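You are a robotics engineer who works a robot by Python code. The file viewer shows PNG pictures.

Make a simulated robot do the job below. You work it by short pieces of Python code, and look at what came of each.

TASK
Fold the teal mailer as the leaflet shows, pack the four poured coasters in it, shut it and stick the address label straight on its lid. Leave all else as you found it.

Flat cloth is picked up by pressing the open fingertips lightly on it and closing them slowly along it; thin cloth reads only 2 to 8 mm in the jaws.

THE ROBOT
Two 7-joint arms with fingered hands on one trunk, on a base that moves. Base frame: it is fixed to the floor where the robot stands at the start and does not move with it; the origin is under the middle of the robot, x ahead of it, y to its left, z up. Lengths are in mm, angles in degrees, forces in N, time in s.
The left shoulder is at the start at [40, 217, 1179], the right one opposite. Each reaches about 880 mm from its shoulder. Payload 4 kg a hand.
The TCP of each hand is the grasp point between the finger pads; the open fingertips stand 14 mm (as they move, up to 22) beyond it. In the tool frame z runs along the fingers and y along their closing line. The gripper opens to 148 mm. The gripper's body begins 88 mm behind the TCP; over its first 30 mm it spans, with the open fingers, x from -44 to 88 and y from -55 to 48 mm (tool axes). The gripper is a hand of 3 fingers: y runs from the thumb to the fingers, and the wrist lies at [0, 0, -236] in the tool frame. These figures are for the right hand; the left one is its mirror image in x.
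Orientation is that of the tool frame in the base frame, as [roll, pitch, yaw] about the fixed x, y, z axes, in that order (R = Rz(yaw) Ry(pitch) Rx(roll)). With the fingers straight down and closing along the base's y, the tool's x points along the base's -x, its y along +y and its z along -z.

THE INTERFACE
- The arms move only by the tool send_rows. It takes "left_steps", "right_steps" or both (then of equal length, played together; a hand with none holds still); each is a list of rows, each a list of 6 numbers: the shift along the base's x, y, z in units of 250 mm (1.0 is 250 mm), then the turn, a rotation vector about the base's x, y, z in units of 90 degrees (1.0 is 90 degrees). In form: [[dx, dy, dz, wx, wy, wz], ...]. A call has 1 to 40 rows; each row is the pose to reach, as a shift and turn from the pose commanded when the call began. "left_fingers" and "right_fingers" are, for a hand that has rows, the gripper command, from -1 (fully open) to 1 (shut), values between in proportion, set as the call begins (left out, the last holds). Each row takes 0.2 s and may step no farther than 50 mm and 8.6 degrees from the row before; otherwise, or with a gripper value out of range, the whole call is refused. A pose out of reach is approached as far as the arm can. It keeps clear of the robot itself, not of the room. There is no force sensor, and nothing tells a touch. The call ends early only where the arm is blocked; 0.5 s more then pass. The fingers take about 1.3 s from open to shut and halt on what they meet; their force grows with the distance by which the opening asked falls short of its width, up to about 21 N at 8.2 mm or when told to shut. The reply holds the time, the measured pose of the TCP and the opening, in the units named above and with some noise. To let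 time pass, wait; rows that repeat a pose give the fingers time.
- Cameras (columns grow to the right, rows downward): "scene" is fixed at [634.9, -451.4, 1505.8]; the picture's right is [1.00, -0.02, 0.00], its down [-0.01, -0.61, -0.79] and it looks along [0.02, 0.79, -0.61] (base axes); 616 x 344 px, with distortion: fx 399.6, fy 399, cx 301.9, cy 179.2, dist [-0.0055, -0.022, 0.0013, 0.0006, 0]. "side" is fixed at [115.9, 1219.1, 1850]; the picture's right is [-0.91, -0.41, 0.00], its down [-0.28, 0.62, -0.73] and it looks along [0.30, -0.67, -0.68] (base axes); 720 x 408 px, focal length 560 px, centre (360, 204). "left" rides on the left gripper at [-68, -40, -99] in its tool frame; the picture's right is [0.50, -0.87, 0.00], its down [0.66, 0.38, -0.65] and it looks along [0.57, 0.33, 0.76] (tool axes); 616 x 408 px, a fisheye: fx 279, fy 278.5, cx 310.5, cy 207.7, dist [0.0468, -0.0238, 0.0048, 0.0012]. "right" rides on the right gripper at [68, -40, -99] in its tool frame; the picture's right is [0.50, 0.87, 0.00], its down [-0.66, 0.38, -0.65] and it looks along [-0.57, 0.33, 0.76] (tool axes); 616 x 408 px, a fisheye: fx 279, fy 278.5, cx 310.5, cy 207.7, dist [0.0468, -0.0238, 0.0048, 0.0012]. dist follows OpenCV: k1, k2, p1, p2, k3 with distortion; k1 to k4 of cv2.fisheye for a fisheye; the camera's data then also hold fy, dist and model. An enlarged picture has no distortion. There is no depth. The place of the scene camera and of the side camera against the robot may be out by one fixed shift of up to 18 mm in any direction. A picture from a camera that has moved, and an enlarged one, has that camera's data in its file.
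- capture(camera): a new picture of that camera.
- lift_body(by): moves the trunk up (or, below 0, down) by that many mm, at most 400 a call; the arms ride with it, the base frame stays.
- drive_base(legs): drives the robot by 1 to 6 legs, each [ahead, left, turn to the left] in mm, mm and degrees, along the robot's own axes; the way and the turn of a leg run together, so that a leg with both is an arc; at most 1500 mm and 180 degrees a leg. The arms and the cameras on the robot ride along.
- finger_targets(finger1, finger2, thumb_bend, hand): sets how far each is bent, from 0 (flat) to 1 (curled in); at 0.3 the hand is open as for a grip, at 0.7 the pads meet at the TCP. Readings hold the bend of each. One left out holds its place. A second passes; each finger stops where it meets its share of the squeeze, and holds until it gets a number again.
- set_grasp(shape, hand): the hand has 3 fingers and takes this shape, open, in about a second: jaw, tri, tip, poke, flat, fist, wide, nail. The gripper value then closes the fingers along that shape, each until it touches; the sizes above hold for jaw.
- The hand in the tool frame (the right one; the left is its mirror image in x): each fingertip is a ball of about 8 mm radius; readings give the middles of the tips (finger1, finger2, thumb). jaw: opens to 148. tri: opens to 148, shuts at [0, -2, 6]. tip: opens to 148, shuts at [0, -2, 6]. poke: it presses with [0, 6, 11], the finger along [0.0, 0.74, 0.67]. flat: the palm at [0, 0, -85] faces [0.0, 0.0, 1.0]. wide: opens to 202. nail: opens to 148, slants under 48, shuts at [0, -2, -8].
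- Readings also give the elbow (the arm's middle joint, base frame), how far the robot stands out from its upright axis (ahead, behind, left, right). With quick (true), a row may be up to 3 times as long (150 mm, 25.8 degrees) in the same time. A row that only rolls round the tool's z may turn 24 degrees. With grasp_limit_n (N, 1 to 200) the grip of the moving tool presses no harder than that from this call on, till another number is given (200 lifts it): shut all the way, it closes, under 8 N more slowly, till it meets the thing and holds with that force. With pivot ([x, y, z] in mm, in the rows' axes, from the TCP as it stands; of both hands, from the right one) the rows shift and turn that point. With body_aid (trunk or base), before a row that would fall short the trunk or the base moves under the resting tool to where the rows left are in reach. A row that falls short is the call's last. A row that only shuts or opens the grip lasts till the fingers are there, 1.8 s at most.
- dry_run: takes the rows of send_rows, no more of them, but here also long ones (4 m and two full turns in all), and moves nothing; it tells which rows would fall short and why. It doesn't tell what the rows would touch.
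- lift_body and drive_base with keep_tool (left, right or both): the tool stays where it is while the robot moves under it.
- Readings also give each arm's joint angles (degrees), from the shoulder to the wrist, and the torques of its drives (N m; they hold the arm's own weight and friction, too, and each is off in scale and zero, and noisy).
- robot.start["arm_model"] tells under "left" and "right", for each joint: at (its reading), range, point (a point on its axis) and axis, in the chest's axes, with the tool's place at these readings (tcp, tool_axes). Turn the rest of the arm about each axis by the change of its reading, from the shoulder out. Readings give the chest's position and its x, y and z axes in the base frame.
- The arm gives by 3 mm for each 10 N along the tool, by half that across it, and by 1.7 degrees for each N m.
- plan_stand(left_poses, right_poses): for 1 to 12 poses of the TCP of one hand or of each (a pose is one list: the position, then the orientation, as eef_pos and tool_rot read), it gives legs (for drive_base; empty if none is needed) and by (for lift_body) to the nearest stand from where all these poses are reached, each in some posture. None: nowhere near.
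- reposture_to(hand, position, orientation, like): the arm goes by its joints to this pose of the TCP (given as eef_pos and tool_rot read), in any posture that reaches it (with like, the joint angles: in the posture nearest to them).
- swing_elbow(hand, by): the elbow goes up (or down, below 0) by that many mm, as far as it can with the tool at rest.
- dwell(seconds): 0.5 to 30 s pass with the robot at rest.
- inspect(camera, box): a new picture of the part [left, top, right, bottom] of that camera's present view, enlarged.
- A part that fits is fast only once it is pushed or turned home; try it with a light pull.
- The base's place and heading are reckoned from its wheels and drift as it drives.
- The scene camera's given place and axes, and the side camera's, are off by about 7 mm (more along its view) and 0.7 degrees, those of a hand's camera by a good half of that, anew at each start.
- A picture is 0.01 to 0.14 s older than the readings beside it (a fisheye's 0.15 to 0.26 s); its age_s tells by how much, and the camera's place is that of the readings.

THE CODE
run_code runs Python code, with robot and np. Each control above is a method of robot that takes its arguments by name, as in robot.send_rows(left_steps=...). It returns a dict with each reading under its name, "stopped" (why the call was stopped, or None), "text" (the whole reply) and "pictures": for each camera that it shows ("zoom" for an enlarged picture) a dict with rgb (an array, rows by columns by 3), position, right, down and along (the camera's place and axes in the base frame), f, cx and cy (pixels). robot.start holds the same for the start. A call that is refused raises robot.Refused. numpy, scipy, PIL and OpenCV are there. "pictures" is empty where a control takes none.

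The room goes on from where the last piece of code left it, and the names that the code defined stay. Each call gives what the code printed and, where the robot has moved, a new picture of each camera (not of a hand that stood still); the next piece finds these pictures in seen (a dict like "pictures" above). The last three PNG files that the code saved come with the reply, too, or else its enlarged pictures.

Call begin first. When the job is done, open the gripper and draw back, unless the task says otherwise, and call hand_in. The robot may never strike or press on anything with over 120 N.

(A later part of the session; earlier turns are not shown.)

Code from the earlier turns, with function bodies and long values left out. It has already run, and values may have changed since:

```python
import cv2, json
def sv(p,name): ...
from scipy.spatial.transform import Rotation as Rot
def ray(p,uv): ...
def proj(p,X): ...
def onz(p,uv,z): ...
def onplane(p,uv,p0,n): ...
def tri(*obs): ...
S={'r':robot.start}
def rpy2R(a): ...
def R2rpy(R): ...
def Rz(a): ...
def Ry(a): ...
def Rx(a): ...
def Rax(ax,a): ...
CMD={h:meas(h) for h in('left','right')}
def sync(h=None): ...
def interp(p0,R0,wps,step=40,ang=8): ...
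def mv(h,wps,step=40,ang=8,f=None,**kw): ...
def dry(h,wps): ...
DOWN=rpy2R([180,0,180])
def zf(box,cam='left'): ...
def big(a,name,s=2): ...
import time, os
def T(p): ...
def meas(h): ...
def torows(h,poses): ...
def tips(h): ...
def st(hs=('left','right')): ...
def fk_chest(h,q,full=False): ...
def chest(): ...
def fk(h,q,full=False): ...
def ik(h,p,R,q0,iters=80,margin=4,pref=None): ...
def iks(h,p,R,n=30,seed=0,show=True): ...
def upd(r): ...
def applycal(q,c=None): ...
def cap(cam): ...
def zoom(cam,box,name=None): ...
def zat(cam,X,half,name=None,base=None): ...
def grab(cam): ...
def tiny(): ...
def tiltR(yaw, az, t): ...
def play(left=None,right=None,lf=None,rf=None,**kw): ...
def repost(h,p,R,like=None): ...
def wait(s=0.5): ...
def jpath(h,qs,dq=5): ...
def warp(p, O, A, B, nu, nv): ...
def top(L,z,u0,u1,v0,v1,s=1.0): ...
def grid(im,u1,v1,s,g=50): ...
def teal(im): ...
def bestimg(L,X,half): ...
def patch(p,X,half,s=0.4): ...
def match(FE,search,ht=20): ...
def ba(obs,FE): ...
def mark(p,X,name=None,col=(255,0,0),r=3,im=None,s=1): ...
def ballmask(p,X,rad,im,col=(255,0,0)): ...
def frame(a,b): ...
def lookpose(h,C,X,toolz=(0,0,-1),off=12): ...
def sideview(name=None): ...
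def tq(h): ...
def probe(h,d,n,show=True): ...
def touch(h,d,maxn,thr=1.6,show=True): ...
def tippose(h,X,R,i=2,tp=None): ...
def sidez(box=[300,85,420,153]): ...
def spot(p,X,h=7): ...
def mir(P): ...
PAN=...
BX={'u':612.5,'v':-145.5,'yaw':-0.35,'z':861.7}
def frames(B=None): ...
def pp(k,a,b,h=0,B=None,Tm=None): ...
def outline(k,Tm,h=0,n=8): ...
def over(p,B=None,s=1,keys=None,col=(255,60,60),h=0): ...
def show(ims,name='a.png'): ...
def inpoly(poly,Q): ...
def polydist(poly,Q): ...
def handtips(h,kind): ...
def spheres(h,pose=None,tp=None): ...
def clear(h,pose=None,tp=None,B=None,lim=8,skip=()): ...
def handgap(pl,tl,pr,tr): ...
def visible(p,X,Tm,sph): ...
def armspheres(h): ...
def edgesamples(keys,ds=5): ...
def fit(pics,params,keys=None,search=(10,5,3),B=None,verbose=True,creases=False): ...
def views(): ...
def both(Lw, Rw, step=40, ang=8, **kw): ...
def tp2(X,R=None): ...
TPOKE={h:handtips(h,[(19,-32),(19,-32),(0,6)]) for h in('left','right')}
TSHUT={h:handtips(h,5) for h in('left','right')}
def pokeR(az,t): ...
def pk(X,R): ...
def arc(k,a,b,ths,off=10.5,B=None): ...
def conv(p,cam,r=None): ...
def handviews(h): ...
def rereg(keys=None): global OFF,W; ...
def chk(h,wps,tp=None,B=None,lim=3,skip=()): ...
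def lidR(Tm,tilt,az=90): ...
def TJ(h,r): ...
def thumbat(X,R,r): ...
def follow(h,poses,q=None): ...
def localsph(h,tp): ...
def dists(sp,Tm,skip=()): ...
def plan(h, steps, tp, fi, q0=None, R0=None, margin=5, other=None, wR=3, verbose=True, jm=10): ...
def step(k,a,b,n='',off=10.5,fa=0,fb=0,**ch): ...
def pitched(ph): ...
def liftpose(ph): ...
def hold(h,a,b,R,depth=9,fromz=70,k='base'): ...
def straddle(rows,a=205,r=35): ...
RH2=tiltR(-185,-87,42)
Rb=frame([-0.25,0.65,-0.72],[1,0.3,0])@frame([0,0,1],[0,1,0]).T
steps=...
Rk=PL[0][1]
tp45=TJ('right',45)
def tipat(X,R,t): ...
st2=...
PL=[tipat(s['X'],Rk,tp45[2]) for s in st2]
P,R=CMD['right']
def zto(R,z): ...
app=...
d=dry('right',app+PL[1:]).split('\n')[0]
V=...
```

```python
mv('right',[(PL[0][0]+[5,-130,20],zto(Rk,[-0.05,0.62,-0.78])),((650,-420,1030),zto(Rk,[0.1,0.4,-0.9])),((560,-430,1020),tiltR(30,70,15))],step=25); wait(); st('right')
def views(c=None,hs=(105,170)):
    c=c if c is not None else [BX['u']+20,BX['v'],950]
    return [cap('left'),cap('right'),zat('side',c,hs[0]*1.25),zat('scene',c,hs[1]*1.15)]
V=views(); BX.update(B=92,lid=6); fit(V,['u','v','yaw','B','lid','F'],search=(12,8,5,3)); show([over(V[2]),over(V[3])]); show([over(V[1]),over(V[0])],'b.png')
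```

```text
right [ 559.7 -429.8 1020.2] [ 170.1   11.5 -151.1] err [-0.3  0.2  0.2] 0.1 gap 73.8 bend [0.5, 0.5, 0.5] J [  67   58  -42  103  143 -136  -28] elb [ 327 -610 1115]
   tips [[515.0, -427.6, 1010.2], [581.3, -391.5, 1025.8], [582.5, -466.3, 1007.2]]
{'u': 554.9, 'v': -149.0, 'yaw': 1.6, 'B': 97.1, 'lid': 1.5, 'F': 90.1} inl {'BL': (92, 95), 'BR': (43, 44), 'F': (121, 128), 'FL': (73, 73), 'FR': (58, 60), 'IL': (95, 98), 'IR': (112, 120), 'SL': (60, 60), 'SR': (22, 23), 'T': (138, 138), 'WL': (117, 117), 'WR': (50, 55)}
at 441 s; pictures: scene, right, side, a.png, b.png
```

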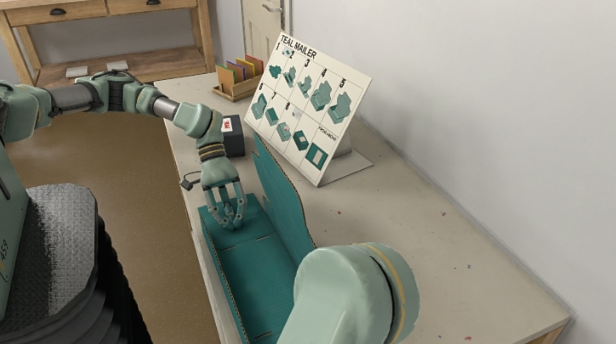

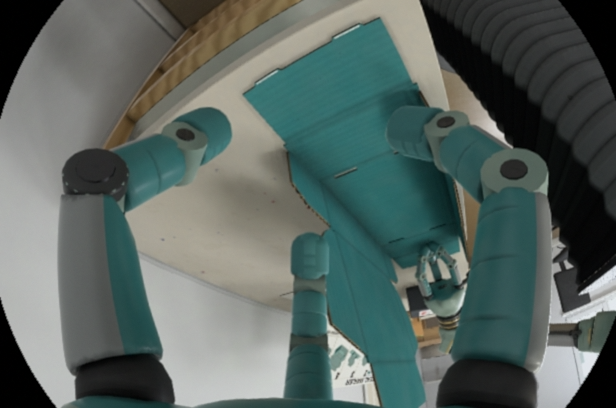

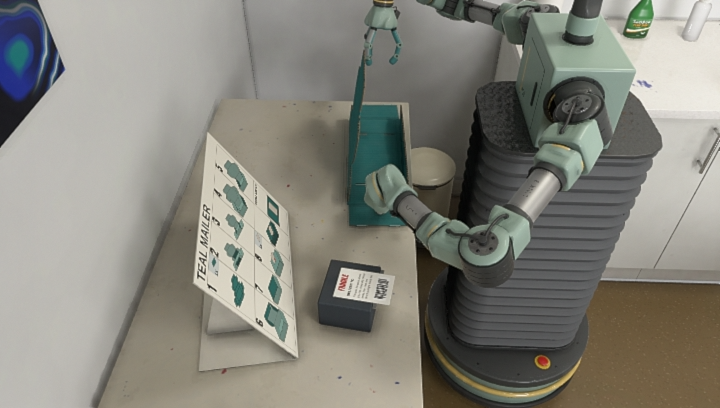

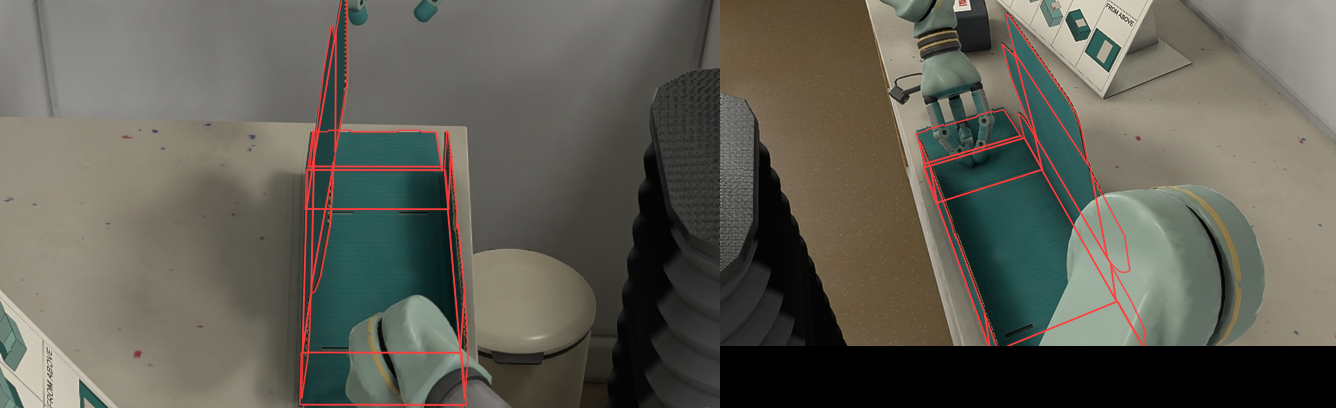

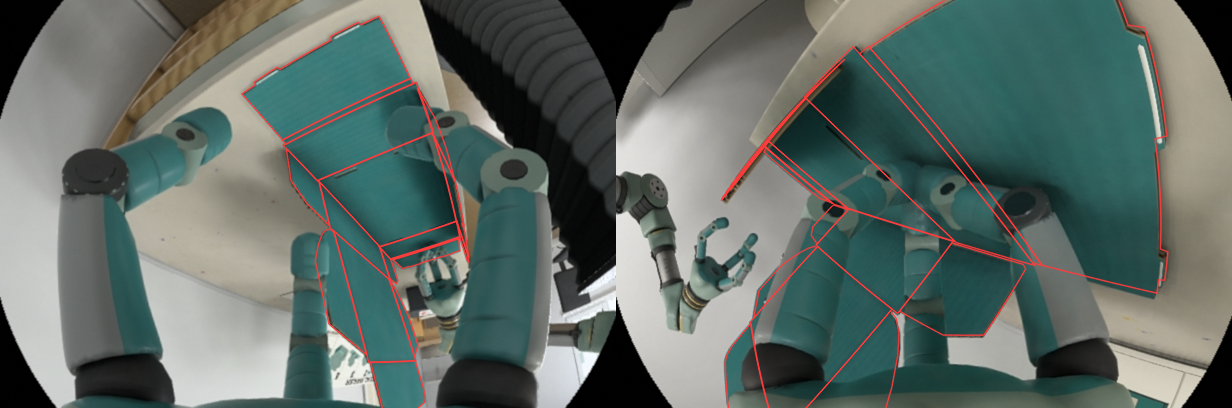

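```python
TOPEN={h:handtips(h,82) for h in('left','right')}
def fingerR(h,fi,az,tilt,taz=None):
    # hand turned so finger fi lies toward azimuth az from the hand's axis; hand tilted toward taz
    t=DOWN@TOPEN[h][fi]; a0=np.degrees(np.arctan2(t[1],t[0])); return tiltR(az-a0,az if taz is None else taz,tilt)
def earpath(h,k,fi,azs,tilt,ths,hh=32,r=52,tp=None):
    tp=TOPEN[h] if tp is None else tp; sa=-1 if k[0]=='F' else 1; sb=1 if k[1]=='L' else -1; out=[]
    for th in ths:
        s=step(k,sa*(76.3+hh),sb*(115.5+r),**{k:th}); R=fingerR(h,fi,np.interp(th,[0,128],azs),tilt); P=tipat(s['X'],R,tp[fi]); out.append(P)
        c=clear(h,P,tp,dict(s['B'],**{k:max(th,0)}),lim=4); c={a:b for a,b in c.items() if not(a==k and b[0].endswith('!'))}
        if c: print(th,c)
    return out
PL=earpath('right','FR',1,(45,75),-5,[-18,0,15,30,45,60,75,90,105,118,128])
app=[(CMD['right'][0]+[-60,20,-10],PL[0][1]),(PL[0][0]+[0,0,85],PL[0][1]),PL[0]]
print(chk('right',app,TOPEN['right'],lim=5)); d=dry('right',app+PL[1:]).split('\n')[0]; print(d)
if d.startswith('every'):
    mv('right',app,step=25,f=-1)
    if S['ok']:
        mv('right',PL[1:],step=8); wait(); st('right')
        BX.update(FR=127); V=views(); fit(V,['u','v','yaw','F','FR'],search=(10,5,3)); i1=over(V[1])
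        mv('right',PL[::-1][1:6],step=10); wait(1)
        BX.update(FR=92); V=views(); fit(V,['u','v','yaw','F','FR'],search=(14,8,5,3)); show([i1,over(V[1])]); print(clear('right'))
```

```text
{}
every row is in reach
right [ 508.7 -319.2  906.2] [-177.5   -4.4 -135.4] err [ 1.   0.7 -0.6] 0.3 gap 147.5 bend [0.3, 0.3, 0.3] J [  72   45  -75  119  126 -129  -18] elb [ 394 -551 1111]
   tips [[429.3, -340.4, 903.9], [530.3, -240.5, 892.8], [566.4, -377.6, 904.4]]
{'u': 556.9, 'v': -148.3, 'yaw': 2.1, 'F': 89.7, 'FR': 127.0} inl {'BL': (43, 45), 'BR': (58, 58), 'F': (97, 98), 'FL': (54, 59), 'FR': (81, 85), 'IL': (35, 44), 'IR': (60, 62), 'SL': (46, 46), 'SR': (47, 51), 'T': (134, 134), 'WL': (73, 73), 'WR': (67, 70)}
{'u': 557.2, 'v': -148.0, 'yaw': 2.1, 'F': 89.2, 'FR': 83.4} inl {'BL': (65, 67), 'BR': (64, 65), 'F': (99, 99), 'FL': (59, 59), 'FR': (63, 69), 'IL': (50, 55), 'IR': (64, 64), 'SL': (50, 50), 'SR': (52, 52), 'T': (134, 135), 'WL': (79, 79), 'WR': (65, 66)}
{}
at 453 s; pictures: scene, right, side, a.png
```

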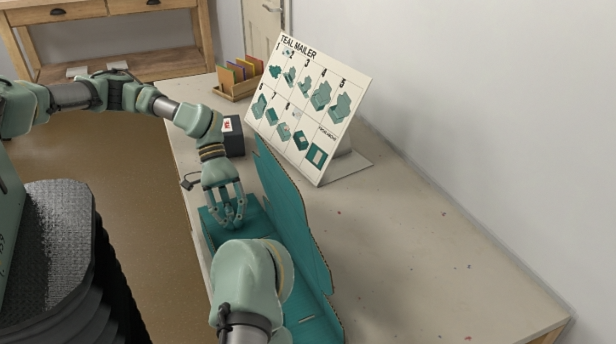

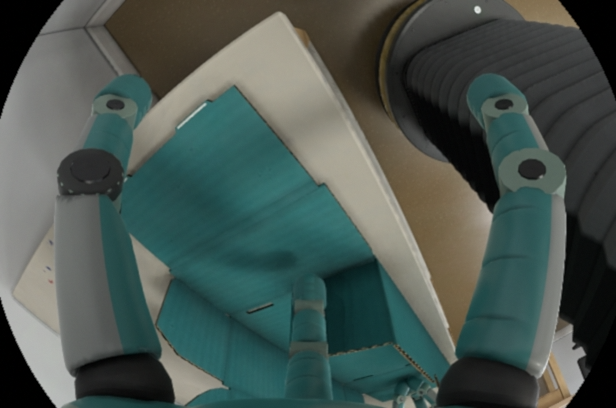

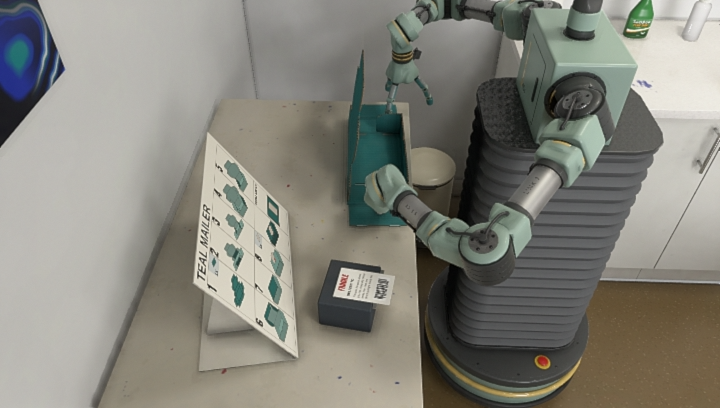

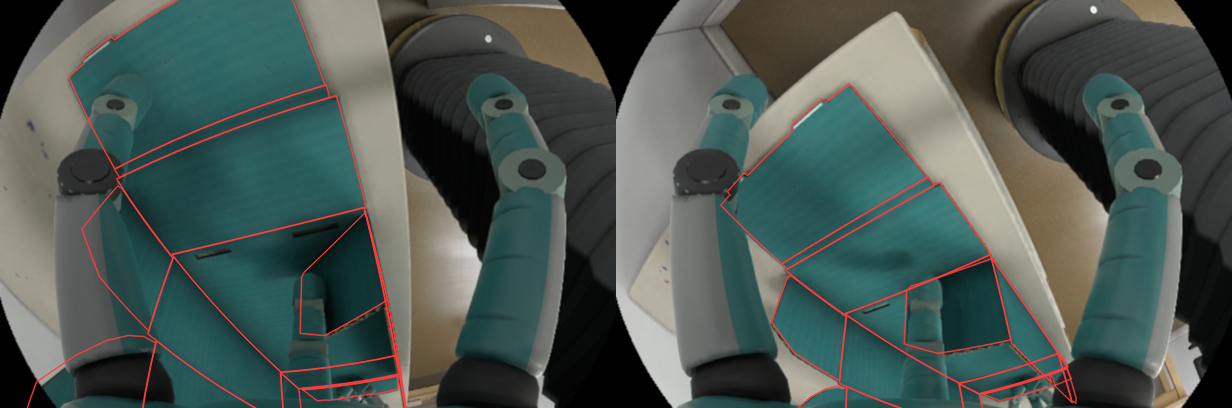

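```python
PL=earpath('right','FR',1,(45,75),-5,[70,90,110,125,137])
mv('right',PL,step=8); wait(); mv('right',PL[::-1][1:],step=10); wait()
BX.update(FR=92); V=views(); fit(V,['u','v','yaw','F','FR'],search=(10,5,3))
Pup=(CMD['right'][0]+[0,-30,70],CMD['right'][1])
PL=earpath('right','BR',0,(150,110),-5,[-20,0,15,30,45,60,75,90,105,118,130])
app=[Pup,((600,-440,1000),Rz(10)@DOWN),(PL[0][0]+[0,-40,75],PL[0][1]),PL[0]]
print(chk('right',app,TOPEN['right'],lim=8)); d=dry('right',app+PL[1:]).split('\n')[0]; print(d); print(follow('right',app+PL[1::3])); tiny()
```

```text
{'u': 557.4, 'v': -148.3, 'yaw': 2.0, 'F': 88.5, 'FR': 95.1} inl {'BL': (52, 56), 'BR': (63, 63), 'F': (98, 98), 'FL': (61, 61), 'FR': (60, 63), 'IL': (47, 53), 'IR': (60, 60), 'SL': (42, 44), 'SR': (42, 43), 'T': (132, 132), 'WL': (79, 79), 'WR': (64, 65)}
60 {'WR': ('palm', -5)}
75 {'WR': ('body', -11)}
90 {'WR': ('body', -23)}
105 {'BR': ('1M', 0), 'WR': ('body', -33)}
118 {'BR': ('1M', -1), 'WR': ('body', -33), 'T': ('body', 3)}
130 {'BR': ('1M', -1), 'WR': ('body', -34), 'T': ('body', -6)}
{}
every row is in reach
[([86, 57, -80, 120, 137, -128, -14], 0, 0), ([88, 53, -78, 92, 133, -125, -18], 0, 0), ([89, 30, -81, 57, 119, -115, -26], 0, 0), ([83, 27, -84, 58, 112, -105, -26], 0, 0), ([83, 30, -85, 65, 112, -105, -23], 0, 0), ([84, 38, -89, 82, 113, -104, 0], 0, 0), ([85, 40, -92, 92, 114, -105, 24], 0, 0), ([85, 37, -93, 94, 116, -106, 41], 0, 0)]
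at 459 s; pictures: scene, right, side, t.png
```

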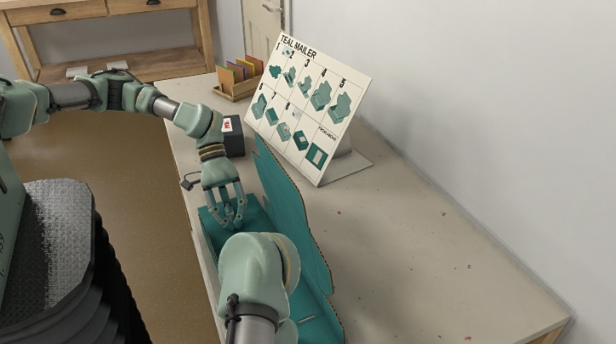

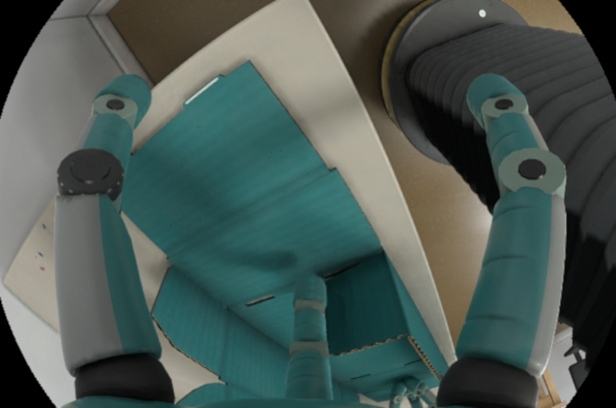

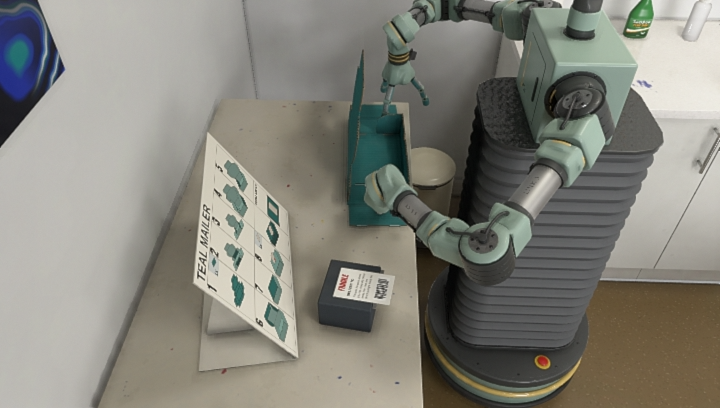

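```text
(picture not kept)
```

```python
def earsteps(k,ths,Rs,hh=30,r=52,w=6):
    sa=-1 if k[0]=='F' else 1; sb=1 if k[1]=='L' else -1; out=[]
    for th in ths:
        s=step(k,sa*(76.3+hh),sb*(115.5+r),R=Rs(th),w=w,**{k:th}); s['B'][k]=max(th,0); out.append(s)
    return out
BX['B']=94
steps=earsteps('BR',[-20,0,20,40,60,80,100,118,133],lambda th:pokeR(np.interp(th,[0,130],[125,85]),np.interp(th,[0,60,130],[25,35,45])))
PL=plan('right',steps,TPOKE['right'],2,margin=3,jm=14)
```

```text
{'BR': -20} tip [ 665. -305.  894.] z [-0.4  0.1 -0.9] q [  78   14  -67   34  134 -143  -78] e 0.2 {'BR': ('1M', 2)}
{'BR': 0} tip [ 648. -313.  892.] z [-0.4  0.3 -0.9] q [  76   20  -66   35  145 -143  -64] e 0.8 {'BR': ('1D', 0)}
{'BR': 20} tip [ 629. -314.  891.] z [-0.5  0.4 -0.8] q [  72   22  -59   39  150 -148  -48] e 0.4 {'BR': ('tD!', 0)}
{'BR': 40} tip [ 612. -309.  890.] z [-0.4  0.5 -0.8] q [  67   30  -56   53  150 -138  -43] e 0.1 {'BR': ('tD!', 0)}
{'BR': 60} tip [ 597. -298.  889.] z [-0.3  0.6 -0.8] q [  59   38  -52   69  144 -120  -41] e 0.0 {'BR': ('tD!', 0)}
{'BR': 80} tip [ 587. -282.  888.] z [-0.2  0.7 -0.7] q [  54   43  -51   80  139 -105  -39] e 0.0 {'BR': ('tD!', 0), 'WR': ('2M', 3)}
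{'BR': 100} tip [ 583. -264.  888.] z [-0.1  0.8 -0.6] q [ 50  46 -51  86 136 -90 -36] e 0.0 {'BR': ('tD!', 0), 'WR': ('2P', 3)}
{'BR': 118} tip [ 584. -248.  888.] z [ 0.1  0.7 -0.7] q [ 49  51 -55  99 120 -71 -10] e 0.1 {'FR': ('1D', 3), 'BR': ('tD!', 0)}
{'BR': 133} tip [ 590. -235.  888.] z [ 0.3  0.7 -0.6] q [ 41  54 -53 110 100 -51  -5] e 0.1 {'FR': ('1D!', 3), 'BR': ('tD!', 0), 'WR': ('2P', 3)}
at 459 s; pictures: none, as the robot has not moved
```

```python
def earsteps(k,ths,Rs,hh=32,r=54,w=6,off=11):
    sa=-1 if k[0]=='F' else 1; sb=1 if k[1]=='L' else -1; out=[]
    for th in ths:
        s=step(k,sa*(76.3+hh),sb*(115.5+r),R=Rs(th),w=w,off=off,**{k:th}); s['B'][k]=max(th,0); out.append(s)
    return out
def settle(h,s,R,tp,k,back=None):
    # put the hand so its tip centre is at s['X'], then move along the panel's normal till it just touches
    Tm=frames(s['B']); n=Tm[k][0][:,2]; ls,nm=localsph(h,tp); P=s['X']-R@tp.mean(0)
    for i in range(6):
        sp=ls[:,:3]@R.T+P; Q=(sp-Tm[k][1])@Tm[k][0]; pd=polydist(PAN[k][3],Q[:,:2]); ok=pd<ls[:,3]
        pen=(Q[ok,2]+np.sqrt(ls[ok,3]**2-pd[ok]**2)+1.2).max(); P=P-n*pen
    return (P,R)
steps=earsteps('BR',[0,20,40,60,80,100,118,133],lambda th:tiltR(np.interp(th,[0,130],[30,0]),np.interp(th,[0,130],[125,85]),np.interp(th,[0,60,130],[28,38,48])))
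PL=[settle('right',s,s['R'],TSHUT['right'],'BR') for s in steps]
for s,P in zip(steps,PL): print(s['n'],P[0],clear('right',P,TSHUT['right'],s['B'],lim=6))
print(follow('right',PL))
```

```text
{'BR': 0} [ 661.3 -316.7  900.5] {'BR': ('1M', 0)}
{'BR': 20} [ 637.4 -320.9  898.6] {'BR': ('1M', 0)}
{'BR': 40} [ 614.6 -315.5  896.9] {'BR': ('1D!', 0)}
{'BR': 60} [ 597.7 -304.5  895.5] {'BR': ('1D!', 0)}
{'BR': 80} [ 585.9 -288.1  894.6] {'BR': ('1D!', 0)}
{'BR': 100} [ 580.5 -270.6  894.1] {'BR': ('2D!', 0)}
{'BR': 118} [ 580.9 -254.2  894. ] {'FR': ('1M', -4), 'BR': ('2D!', 0)}
{'BR': 133} [ 584.5 -241.4  894.2] {'FR': ('1M', -3), 'BR': ('2M', 0)}
[([73, 27, -64, 48, 139, -127, -55], 0, 0), ([74, 35, -73, 59, 144, -114, -55], 0, 0), ([73, 42, -77, 70, 145, -103, -55], 0, 0), ([72, 46, -79, 78, 144, -93, -54], 0, 0), ([71, 49, -80, 85, 141, -83, -53], 0, 0), ([70, 51, -81, 91, 138, -73, -51], 0, 0), ([68, 52, -82, 95, 134, -64, -50], 0, 0), ([68, 52, -83, 97, 131, -57, -49], 0, 0)]
at 459 s; pictures: none, as the robot has not moved
```

```python
P0_=(PL[0][0]+[16,0,0],PL[0][1])
app=[Pup,((600,-430,990),tiltR(30,100,20)),(P0_[0]+[-5,-70,50],P0_[1]),(P0_[0]+[0,-45,10],P0_[1]),P0_]
print(chk('right',app[1:],TSHUT['right'],lim=8)); d=dry('right',app+PL).split('\n')[0]; print(d)
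if d.startswith('every'):
    mv('right',app[:1],step=25); mv('right',app[1:],step=25,f=1)
    if S['ok']:
        mv('right',PL,step=8); wait(); st('right')
        BX.update(BR=132); V=views(); fit(V,['u','v','yaw','B','BR','FR'],search=(10,5,3)); i1=over(V[1])
        mv('right',PL[::-1][1:4]+[(PL[4][0]+[-10,-35,15],PL[4][1])],step=10); wait(1)
        BX.update(BR=92,FR=95); V=views(); fit(V,['u','v','yaw','B','BR','FR'],search=(14,8,5,3)); show([i1,over(V[1])]); print(clear('right'))
```

```text
{}
every row is in reach
right [ 585.1 -239.9  894.3] [132.1   3.6 178.5] err [0.6 1.5 0.1] 0.2 gap 0.0 bend [0.71, 0.7, 0.7] J [ 48  47 -50  98 122 -79 -34] elb [ 336 -565 1025]
   tips [[579.6, -233.8, 893.5], [590.4, -232.0, 892.9], [585.9, -238.3, 886.7]]
{'u': 556.9, 'v': -147.0, 'yaw': 2.0, 'B': 92.6, 'BR': 138.8, 'FR': 100.3} inl {'BL': (51, 51), 'BR': (24, 24), 'F': (48, 61), 'FL': (63, 66), 'FR': (44, 49), 'IL': (46, 47), 'IR': (7, 7), 'SL': (48, 49), 'SR': (14, 14), 'T': (27, 27), 'WL': (10, 10)}
{'u': 557.2, 'v': -146.2, 'yaw': 2.2, 'B': 92.5, 'BR': 81.3, 'FR': 92.5} inl {'BL': (54, 54), 'BR': (43, 43), 'F': (61, 67), 'FL': (86, 88), 'FR': (47, 50), 'IL': (49, 52), 'IR': (21, 22), 'SL': (47, 48), 'SR': (9, 9), 'T': (30, 30), 'WL': (7, 7), 'WR': (4, 4)}
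{}
at 473 s; pictures: scene, right, side, a.png
```

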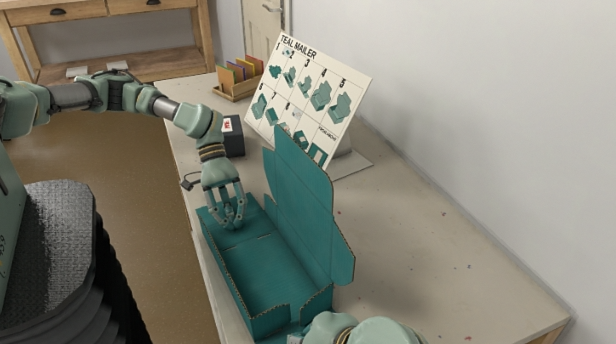

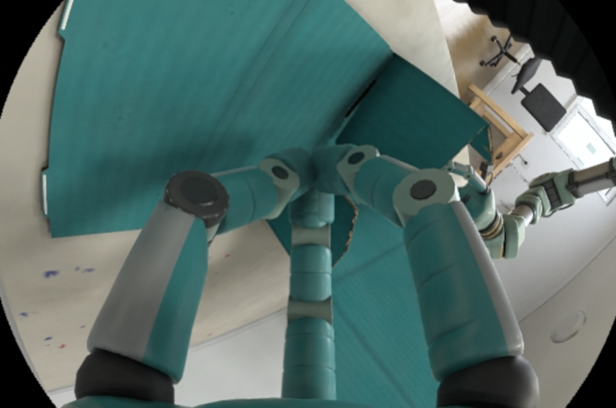

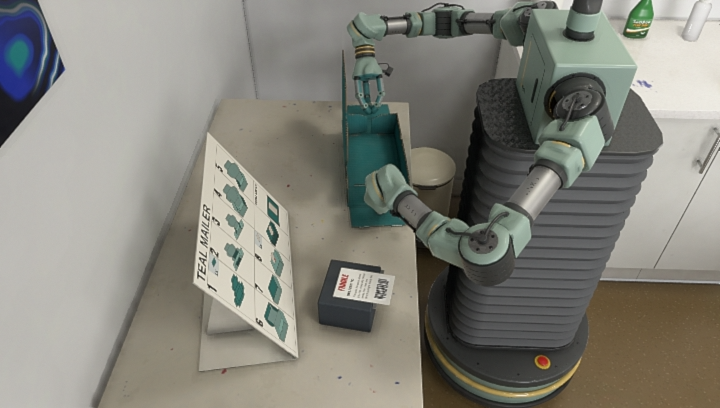

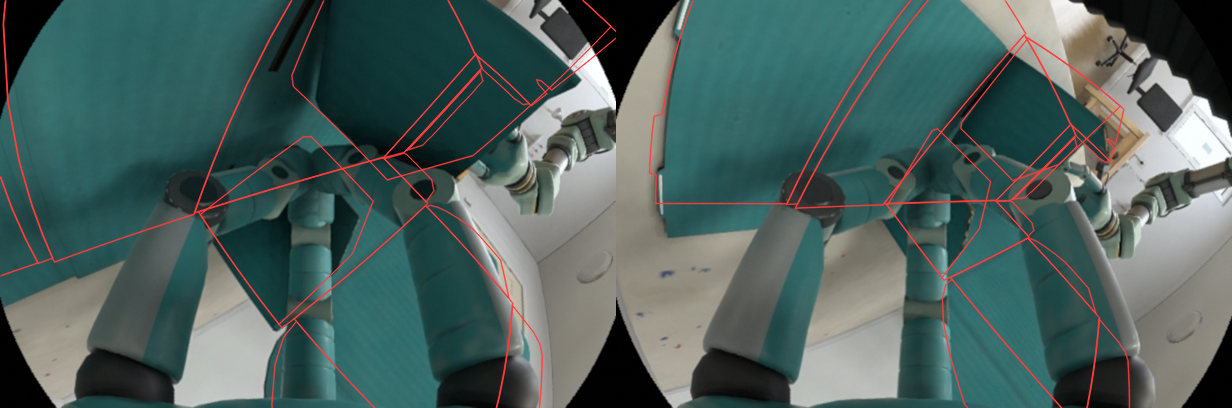

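```python
import io,contextlib
def score(pics,B,keys=None):
    E=[e for e in edgesamples(keys or list(PAN),6) if not e[3]]; Tm=frames(B)
    X=np.array([Tm[e[0]][0]@[*e[1],0]+Tm[e[0]][1] for e in E]); Dw=np.array([Tm[e[0]][0]@[*e[2],0] for e in E])
    sph=np.concatenate([spheres(h)[0] for h in('left','right')]+[armspheres(h) for h in('left','right')]); tot=0
    for p in pics:
        if 'lg' not in p: p['lg']=np.log(cv2.GaussianBlur(np.ascontiguousarray(p['rgb']).astype(np.float32),(0,0),0.8)+25)
        H,Wd=p['lg'].shape[:2]; uv=proj(p,X); i=np.where(visible(p,X,Tm,sph)&(uv[:,0]>3)&(uv[:,0]<Wd-4)&(uv[:,1]>3)&(uv[:,1]<H-4))[0]
        if not len(i): continue
        n=np.cross(X[i]-p['position'],Dw[i]); n/=np.linalg.norm(n,axis=1,keepdims=True); ss=np.linspace(-3,3,7)
        w=proj(p,(X[i,None]+n[:,None]*ss[None,:,None]).reshape(-1,3)).astype(np.float32).reshape(len(i),7,2); pr=cv2.remap(p['lg'],w[...,0],w[...,1],cv2.INTER_LINEAR)
        tot+=(np.minimum(np.linalg.norm(pr[:,2:]-pr[:,:-2],axis=2).max(1),0.35)-0.1).sum()
    return tot
def scan(pics,k,vals,keys=None,B=None):
    B=B if B is not None else BX; sc=[score(pics,dict(B,**{k:float(v)}),keys) for v in vals]; B[k]=float(vals[int(np.argmax(sc))]); return B[k]
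def refit(V,params,span=None):
    # coarse search on the base pose from the flat parts, then on the angles, then a fine fit
    best=None
    for dy,du in[(0,0),(4,0),(-4,0),(8,0),(-8,0),(0,10),(0,-10),(4,10),(-4,-10)]:
        Bb=dict(BX); Bb['yaw']+=dy; Bb['u']+=du; fit(V,['u','v','yaw'],B=Bb,search=(12,6,3),verbose=False); s=score(V,Bb)
        if best is None or s>best[0]: best=(s,Bb)
    BX.update(best[1])
    for k in params:
        if k in PAN: scan(V,k,np.arange(-(span or 20),(span or 20)+1,2.5)+BX[k])
    fit(V,params,search=(6,3))
mv('right',[(CMD['right'][0]+[-10,-50,40],CMD['right'][1]),((560,-420,1000),tiltR(30,80,15))],step=25,f=-1); wait(1)
t0=time.time(); V=views(); refit(V,['u','v','yaw','B','F','FR','BR']); print(time.time()-t0); show([over(V[1]),over(V[2])])
```

```text
{'u': 567.1, 'v': -146.6, 'yaw': 5.4, 'B': 89.7, 'F': 89.1, 'FR': 95.8, 'BR': 79.3} inl {'BL': (90, 90), 'BR': (55, 56), 'F': (161, 161), 'FL': (81, 82), 'FR': (63, 73), 'IL': (93, 99), 'IR': (88, 88), 'SL': (57, 72), 'SR': (52, 52), 'T': (104, 104), 'WL': (103, 103), 'WR': (69, 69)}
19.726194620132446
at 477 s; pictures: scene, right, side, a.png
```

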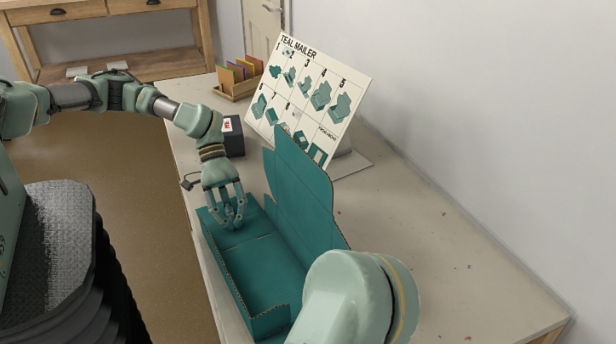

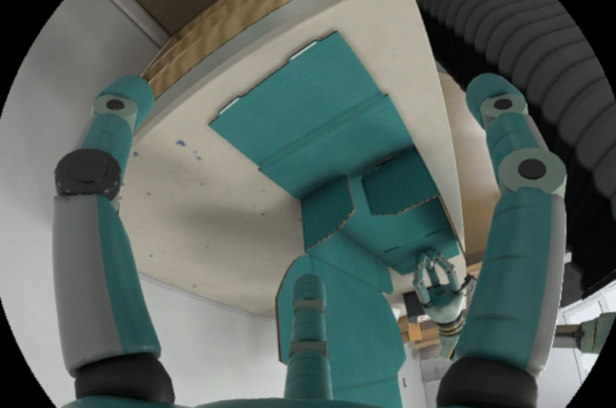

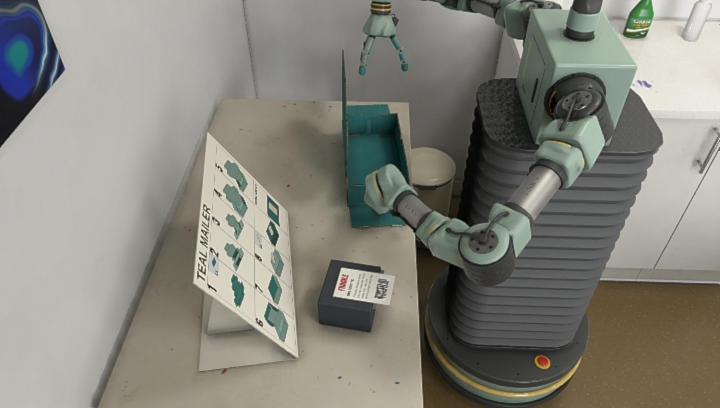

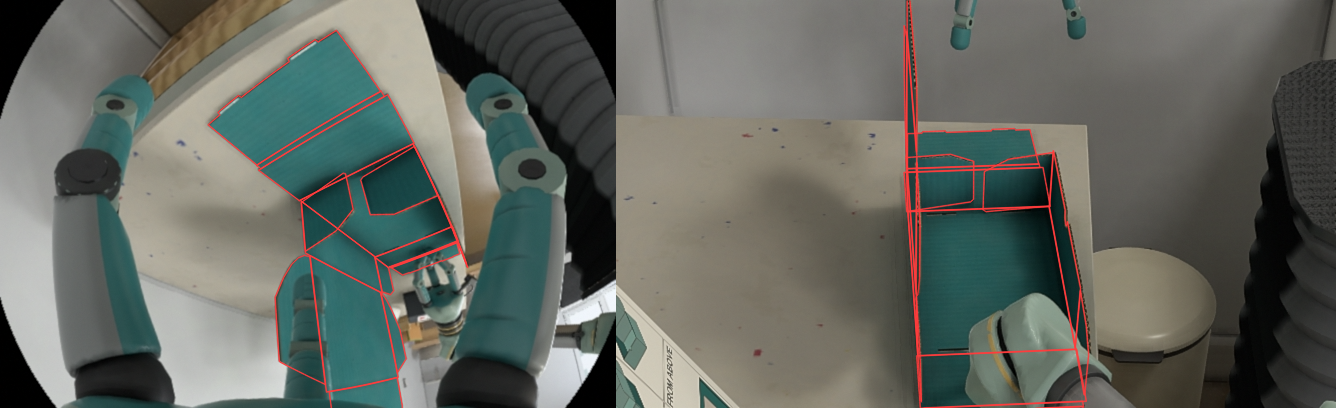

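```python
mv('left',pk(tips('left')[2]+[0,10,60],RH2),step=10)
RH=tiltR(-230,-85,22)
print(clear('left',pk(pp('base',0,0,10.5),RH),TSHUT['left'],lim=12))
mv('left',pk(pp('base',-5,100,110),RH),step=25)
hold('left',0,0,RH,depth=8,fromz=70)
V=views(); fit(V,['u','v','yaw','B','F','FR','BR'])
def RBR(th): return tiltR(np.interp(th,[0,130],[30,0])+BX['yaw'],np.interp(th,[0,130],[125,85])+BX['yaw'],np.interp(th,[0,60,130],[28,38,48]))
steps=earsteps('BR',[65,80,100,118,130,139],RBR,r=50)
PL=[settle('right',s,s['R'],TSHUT['right'],'BR') for s in steps]
for s,P in list(zip(steps,PL))[3:]: print(s['n'],clear('right',P,TSHUT['right'],s['B'],lim=6),handgap(None,None,P,TSHUT['right']))
mv('right',[(PL[0][0]+[-5,-50,40],PL[0][1])],step=25,f=1); mv('right',PL,step=8); wait()
mv('right',PL[::-1][1:5]+[(PL[1][0]+[-10,-45,25],PL[1][1]),((560,-420,1000),tiltR(30,80,15))],step=12); play(right=[CMD['right']],rf=-1); wait(1)
BX['BR']=92; V=views(); fit(V,['u','v','yaw','B','F','FR','BR'],search=(12,6,3)); show([over(V[1]),over(V[0])])
```

```text
{'base': ('tD!', -1), 'table': ('tD!', 2)}
{'u': 565.8, 'v': -144.9, 'yaw': 5.6, 'B': 89.5, 'F': 90.0, 'FR': 96.7, 'BR': 78.7} inl {'BL': (37, 37), 'BR': (44, 48), 'F': (80, 80), 'FL': (31, 40), 'FR': (38, 43), 'IL': (29, 32), 'IR': (57, 57), 'SL': (40, 40), 'SR': (42, 42), 'T': (103, 103), 'WL': (45, 46), 'WR': (73, 73)}
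{'BR': 118} {'FR': ('1M', 3), 'BR': ('2D!', 0)} (71, '2P', '1D!')
{'BR': 130} {'FR': ('1M', 0), 'BR': ('2D!', 0)} (62, '2P', '1D!')
{'BR': 139} {'FR': ('1M', 2), 'B': ('2P', 6), 'BR': ('2M', 0), 'lid': ('2P', 5), 'WR': ('2P', 5)} (58, '2P', '1D')
{'u': 566.8, 'v': -144.3, 'yaw': 5.6, 'B': 87.1, 'F': 89.0, 'FR': 89.6, 'BR': 88.8} inl {'BL': (42, 43), 'BR': (41, 48), 'F': (96, 98), 'FL': (54, 55), 'FR': (34, 39), 'IL': (38, 42), 'IR': (69, 69), 'SL': (37, 44), 'SR': (42, 42), 'T': (9, 9), 'WL': (47, 48), 'WR': (2, 3)}
at 502 s; pictures: scene, left, side, a.png
```

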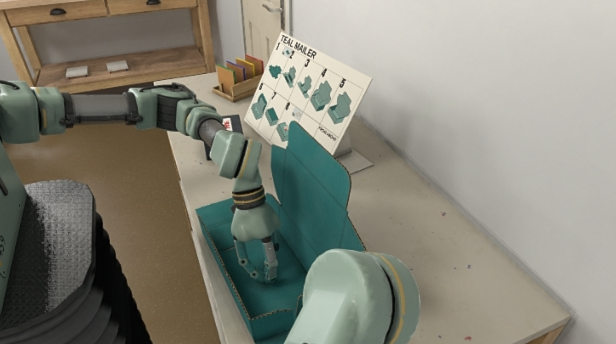

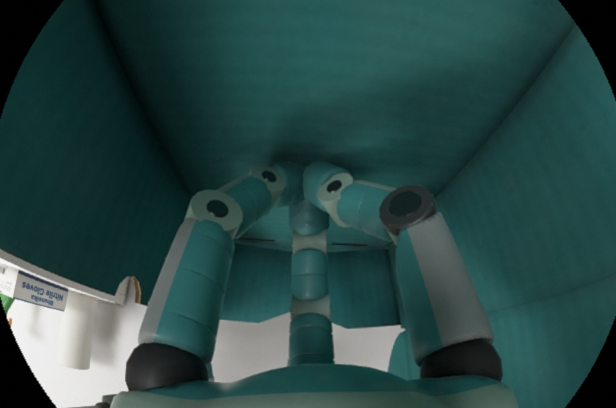

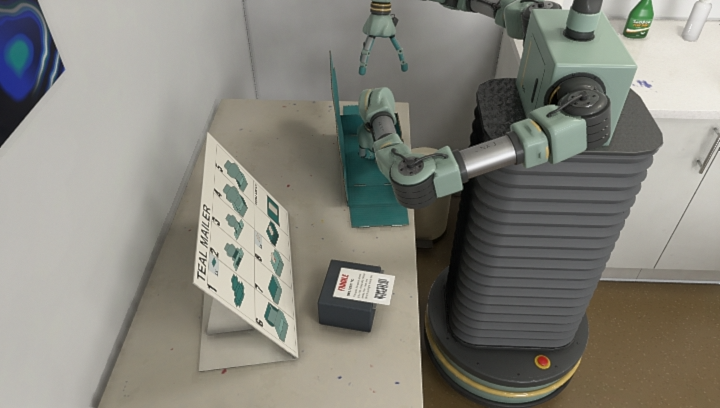

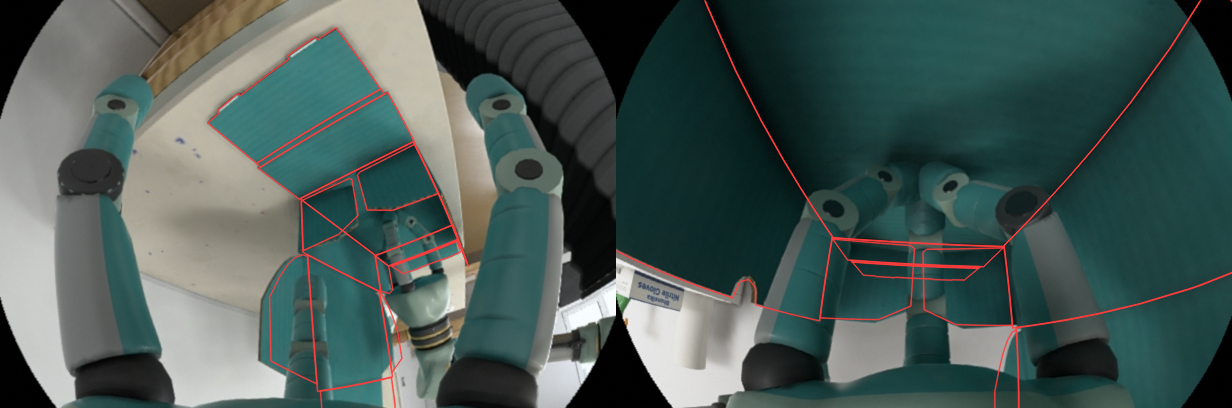

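```python
scan(V,'B',np.arange(74,98,1.5)); fit(V,['u','v','yaw','B','lid','F','FR','BR'],search=(6,3)); show([over(V[1]),over(V[3])])
```

```text
{'u': 567.2, 'v': -145.0, 'yaw': 5.4, 'B': 83.0, 'lid': 1.3, 'F': 88.8, 'FR': 89.9, 'BR': 91.8} inl {'BL': (50, 50), 'BR': (50, 51), 'F': (99, 100), 'FL': (56, 57), 'FR': (35, 39), 'IL': (35, 40), 'IR': (69, 69), 'SL': (41, 43), 'SR': (32, 32), 'T': (96, 96), 'WL': (90, 90), 'WR': (54, 54)}
at 502 s; pictures: a.png
```

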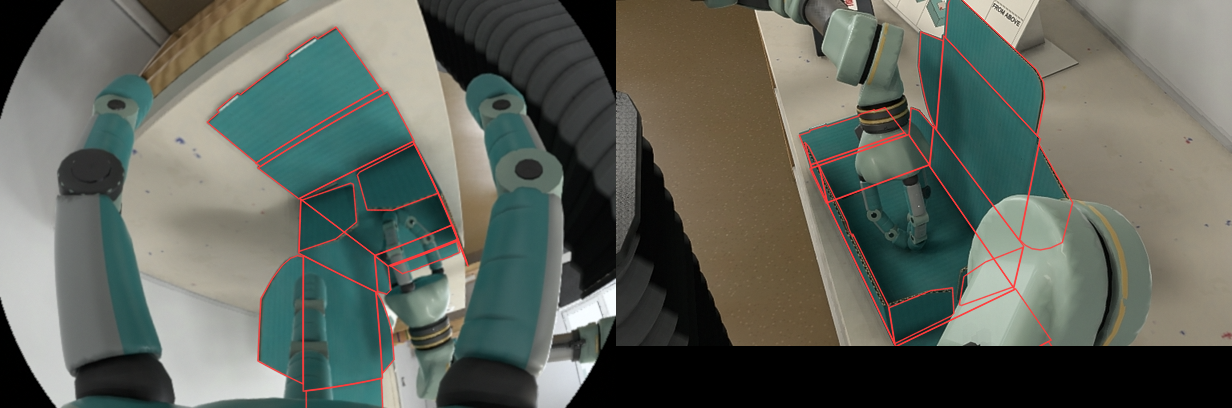

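```python
mv('left',[pk(tips('left')[2]+[0,5,40],RH),pk(pp('base',-15,90,130),RH),((500,60,1000),Rz(-200)@DOWN)],step=25); play(left=[CMD['left']],lf=-1)
RHr=tiltR(50+5,90,18)
Ph=pk(pp('base',0,10,10.5),RHr); print(clear('right',Ph,TSHUT['right'],lim=15),follow('right',[Ph]))
mv('right',pk(pp('base',-15,-60,130),RHr),step=25,f=1)
hold('right',0,10,RHr,depth=7,fromz=90); st('right')
V=views(); fit(V,['u','v','yaw','B','F','FR','BR'])
PL=earpath('left','FL',1,(-40,-70),-5,[-18,0,15,30,45,60,75,90,105,120,135])
print(handgap(PL[-1],TOPEN['left'],None,None))
app=[(PL[0][0]+[0,0,85],PL[0][1]),PL[0]]
print(chk('left',app,TOPEN['left'],lim=5)); d=dry('left',app+PL[1:]).split('\n')[0]; print(d)
if d.startswith('every'):
    mv('left',app,step=25,f=-1)
    if S['ok']:
        mv('left',PL[1:],step=8); wait(); st('left')
        BX.update(FL=134); V=views(); fit(V,['u','v','yaw','F','FL'],search=(10,5,3)); i1=over(V[0])
        mv('left',PL[::-1][1:6],step=10); wait(1)
        BX.update(FL=92); V=views(); fit(V,['u','v','yaw','F','FL'],search=(14,8,5,3)); show([i1,over(V[0])]); print(clear('left'))
```

```text
{'base': ('tD!', -1), 'FR': ('cam', 7), 'table': ('tD!', 2)} [([67, 27, -72, 102, 109, -101, -45], 0, 0)]
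right [ 566.6 -136.3  878.7] [ 169.6   14.8 -126.6] err [0.4 0.6 7.8] 0.3 gap 0.2 bend [0.71, 0.71, 0.7] J [  60   25  -61  103  109 -113  -40] elb [ 430 -444 1026]
   tips [[560.9, -138.1, 871.3], [566.5, -129.6, 874.6], [571.4, -137.7, 873.0]]
{'u': 566.8, 'v': -145.6, 'yaw': 5.3, 'B': 83.0, 'F': 88.2, 'FR': 111.5, 'BR': 97.0} inl {'BL': (107, 107), 'BR': (35, 35), 'F': (61, 61), 'FL': (95, 97), 'FR': (6, 6), 'IL': (87, 87), 'IR': (18, 18), 'SL': (76, 78), 'SR': (17, 17), 'T': (92, 92), 'WL': (85, 85), 'WR': (52, 52)}
0 {'FL': ('2M', 0)}
(49, '2M', '2P')
{}
every row is in reach
left [498.2  13.4 907.7] [-177.4    4.3  -39.8] err [ 0.   0.  -0.5] 0.2 gap 146.8 bend [0.3, 0.29, 0.31] J [  93   28 -102  117  120 -101   -9] elb [ 471  269 1195]
   tips [[417.3, 28.2, 905.5], [526.9, -63.2, 895.1], [551.0, 76.7, 904.8]]
{'u': 566.9, 'v': -144.6, 'yaw': 5.3, 'F': 87.9, 'FL': 134.3} inl {'BL': (71, 71), 'BR': (29, 29), 'F': (28, 28), 'FL': (42, 42), 'FR': (7, 7), 'IL': (57, 57), 'IR': (18, 18), 'SL': (70, 70), 'SR': (18, 18), 'T': (94, 94), 'WL': (80, 80), 'WR': (53, 53)}
{'u': 567.1, 'v': -143.7, 'yaw': 5.3, 'F': 88.2, 'FL': 94.6} inl {'BL': (84, 85), 'BR': (30, 30), 'F': (29, 31), 'FL': (65, 65), 'IL': (44, 46), 'IR': (18, 18), 'SL': (72, 72), 'SR': (17, 17), 'T': (93, 93), 'WL': (70, 70), 'WR': (57, 57)}
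{}
at 527 s; pictures: scene, right, left, side, a.png
```

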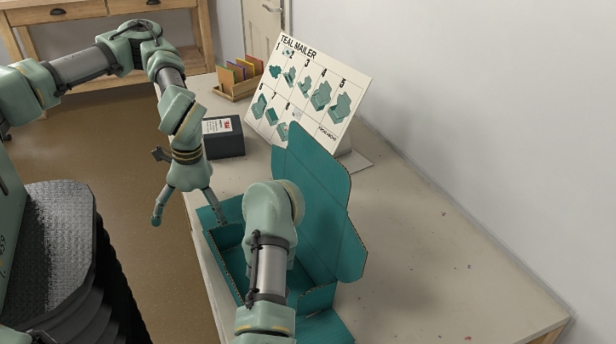

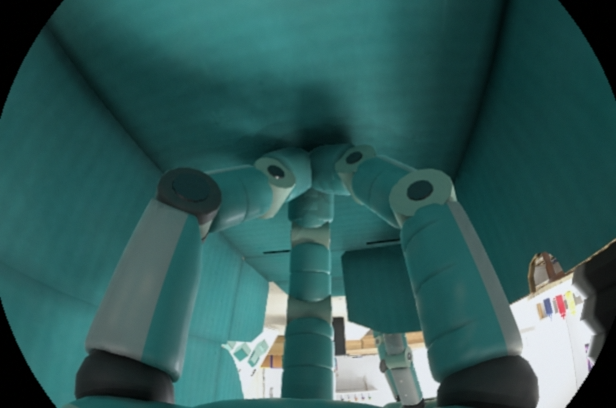

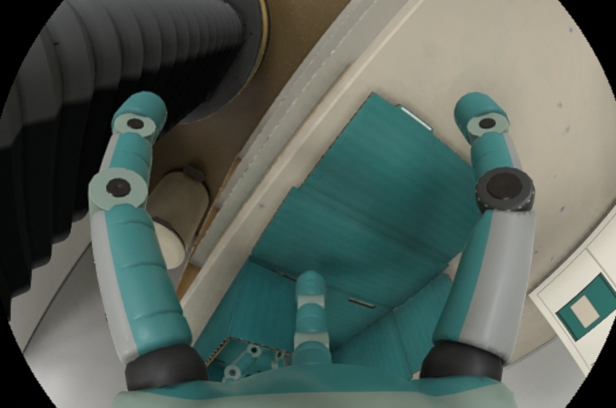

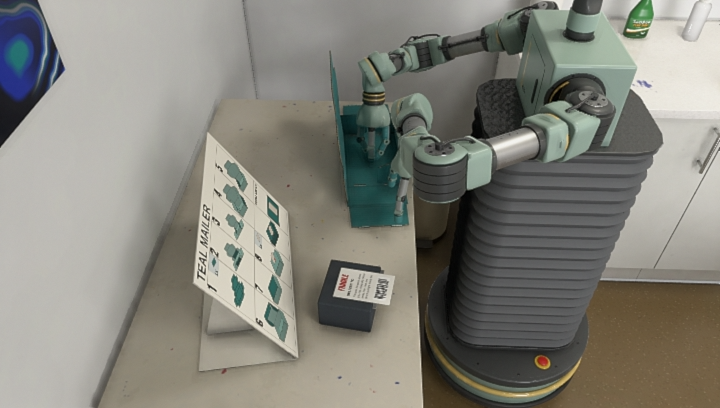

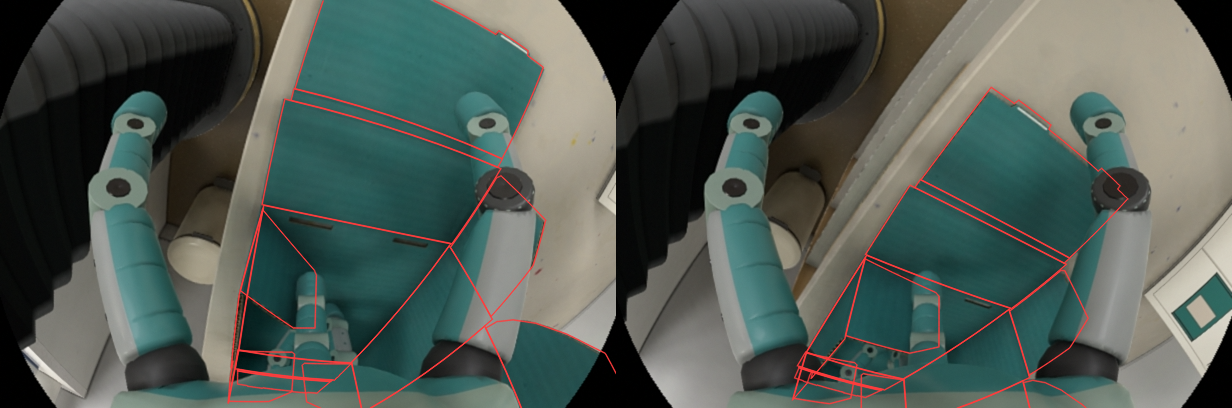

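```python
BX.update(FR=90,BR=92)
def RBL(th): return tiltR(-180-np.interp(th,[0,130],[30,0])+BX['yaw'],-np.interp(th,[0,130],[125,85])+BX['yaw'],np.interp(th,[0,60,130],[28,38,48]))
BX['B']=86
steps=earsteps('BL',[0,20,40,60,80,100,118,130,137],RBL,r=51)
PL=[settle('left',s,s['R'],TSHUT['left'],'BL') for s in steps]
for s,P in list(zip(steps,PL))[::2]: print(s['n'],clear('left',P,TSHUT['left'],s['B'],lim=6),handgap(P,TSHUT['left'],None,None),dists(spheres('left',P,TSHUT['left'])[0],frames())[-1].min().round())
P0_=(PL[0][0]+[20,0,0],PL[0][1])
app=[(CMD['left'][0]+[0,30,75],CMD['left'][1]),((590,130,990),tiltR(-205,-100,20)),(P0_[0]+[-10,70,50],P0_[1]),(P0_[0]+[-3,45,10],P0_[1]),P0_]
print(chk('left',app[1:],TSHUT['left'],lim=8)); d=dry('left',app+PL).split('\n')[0]; print(d)
if d.startswith('every'):
    mv('left',app[:1],step=25); mv('left',app[1:],step=25,f=1)
    if S['ok']:
        mv('left',PL,step=8); wait(); st('left')
        mv('left',PL[::-1][1:5]+[(PL[4][0]+[-5,45,25],PL[4][1]),((540,130,1000),tiltR(-210,-80,15))],step=12); play(left=[CMD['left']],lf=-1); wait(1)
        BX.update(BL=90); V=views(); scan(V,'B',np.arange(72,98,1.5)); fit(V,['u','v','yaw','B','F','BL','FL'],search=(12,6,3)); show([over(V[0]),over(V[1])])
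```

```text
{'BL': 0} {'BL': ('1M', 0)} (148, '1M', '2P') 83.0
{'BL': 40} {'BL': ('1M', 0)} (124, '1D!', '2P') 127.0
{'BL': 80} {'BL': ('2D!', 0)} (89, '1D!', '2P') 158.0
{'BL': 118} {'FL': ('1M', 4), 'BL': ('2D!', 0)} (58, '1D!', '2P') 173.0
{'BL': 137} {'BL': ('2D!', 0)} (45, '1D', '2P') 172.0
{}
every row is in reach
left [592.6 -48.2 900.5] [132.   -3.8   6.8] err [ 1.1  0.5 -0.3] 0.2 gap 0.0 bend [0.71, 0.7, 0.7] J [ 70  44 -86 105 107 -46 -21] elb [ 401  356 1093]
   tips [[589.3, -54.7, 898.1], [599.0, -52.7, 898.5], [593.2, -48.0, 891.7]]
{'u': 565.7, 'v': -144.6, 'yaw': 5.0, 'B': 83.1, 'F': 88.0, 'BL': 96.8, 'FL': 94.0} inl {'BL': (58, 58), 'BR': (27, 29), 'F': (51, 53), 'FL': (61, 68), 'FR': (17, 17), 'IL': (82, 82), 'IR': (20, 20), 'SL': (56, 56), 'SR': (7, 7), 'T': (96, 96), 'WL': (92, 92), 'WR': (94, 94)}
at 546 s; pictures: scene, left, side, a.png
```

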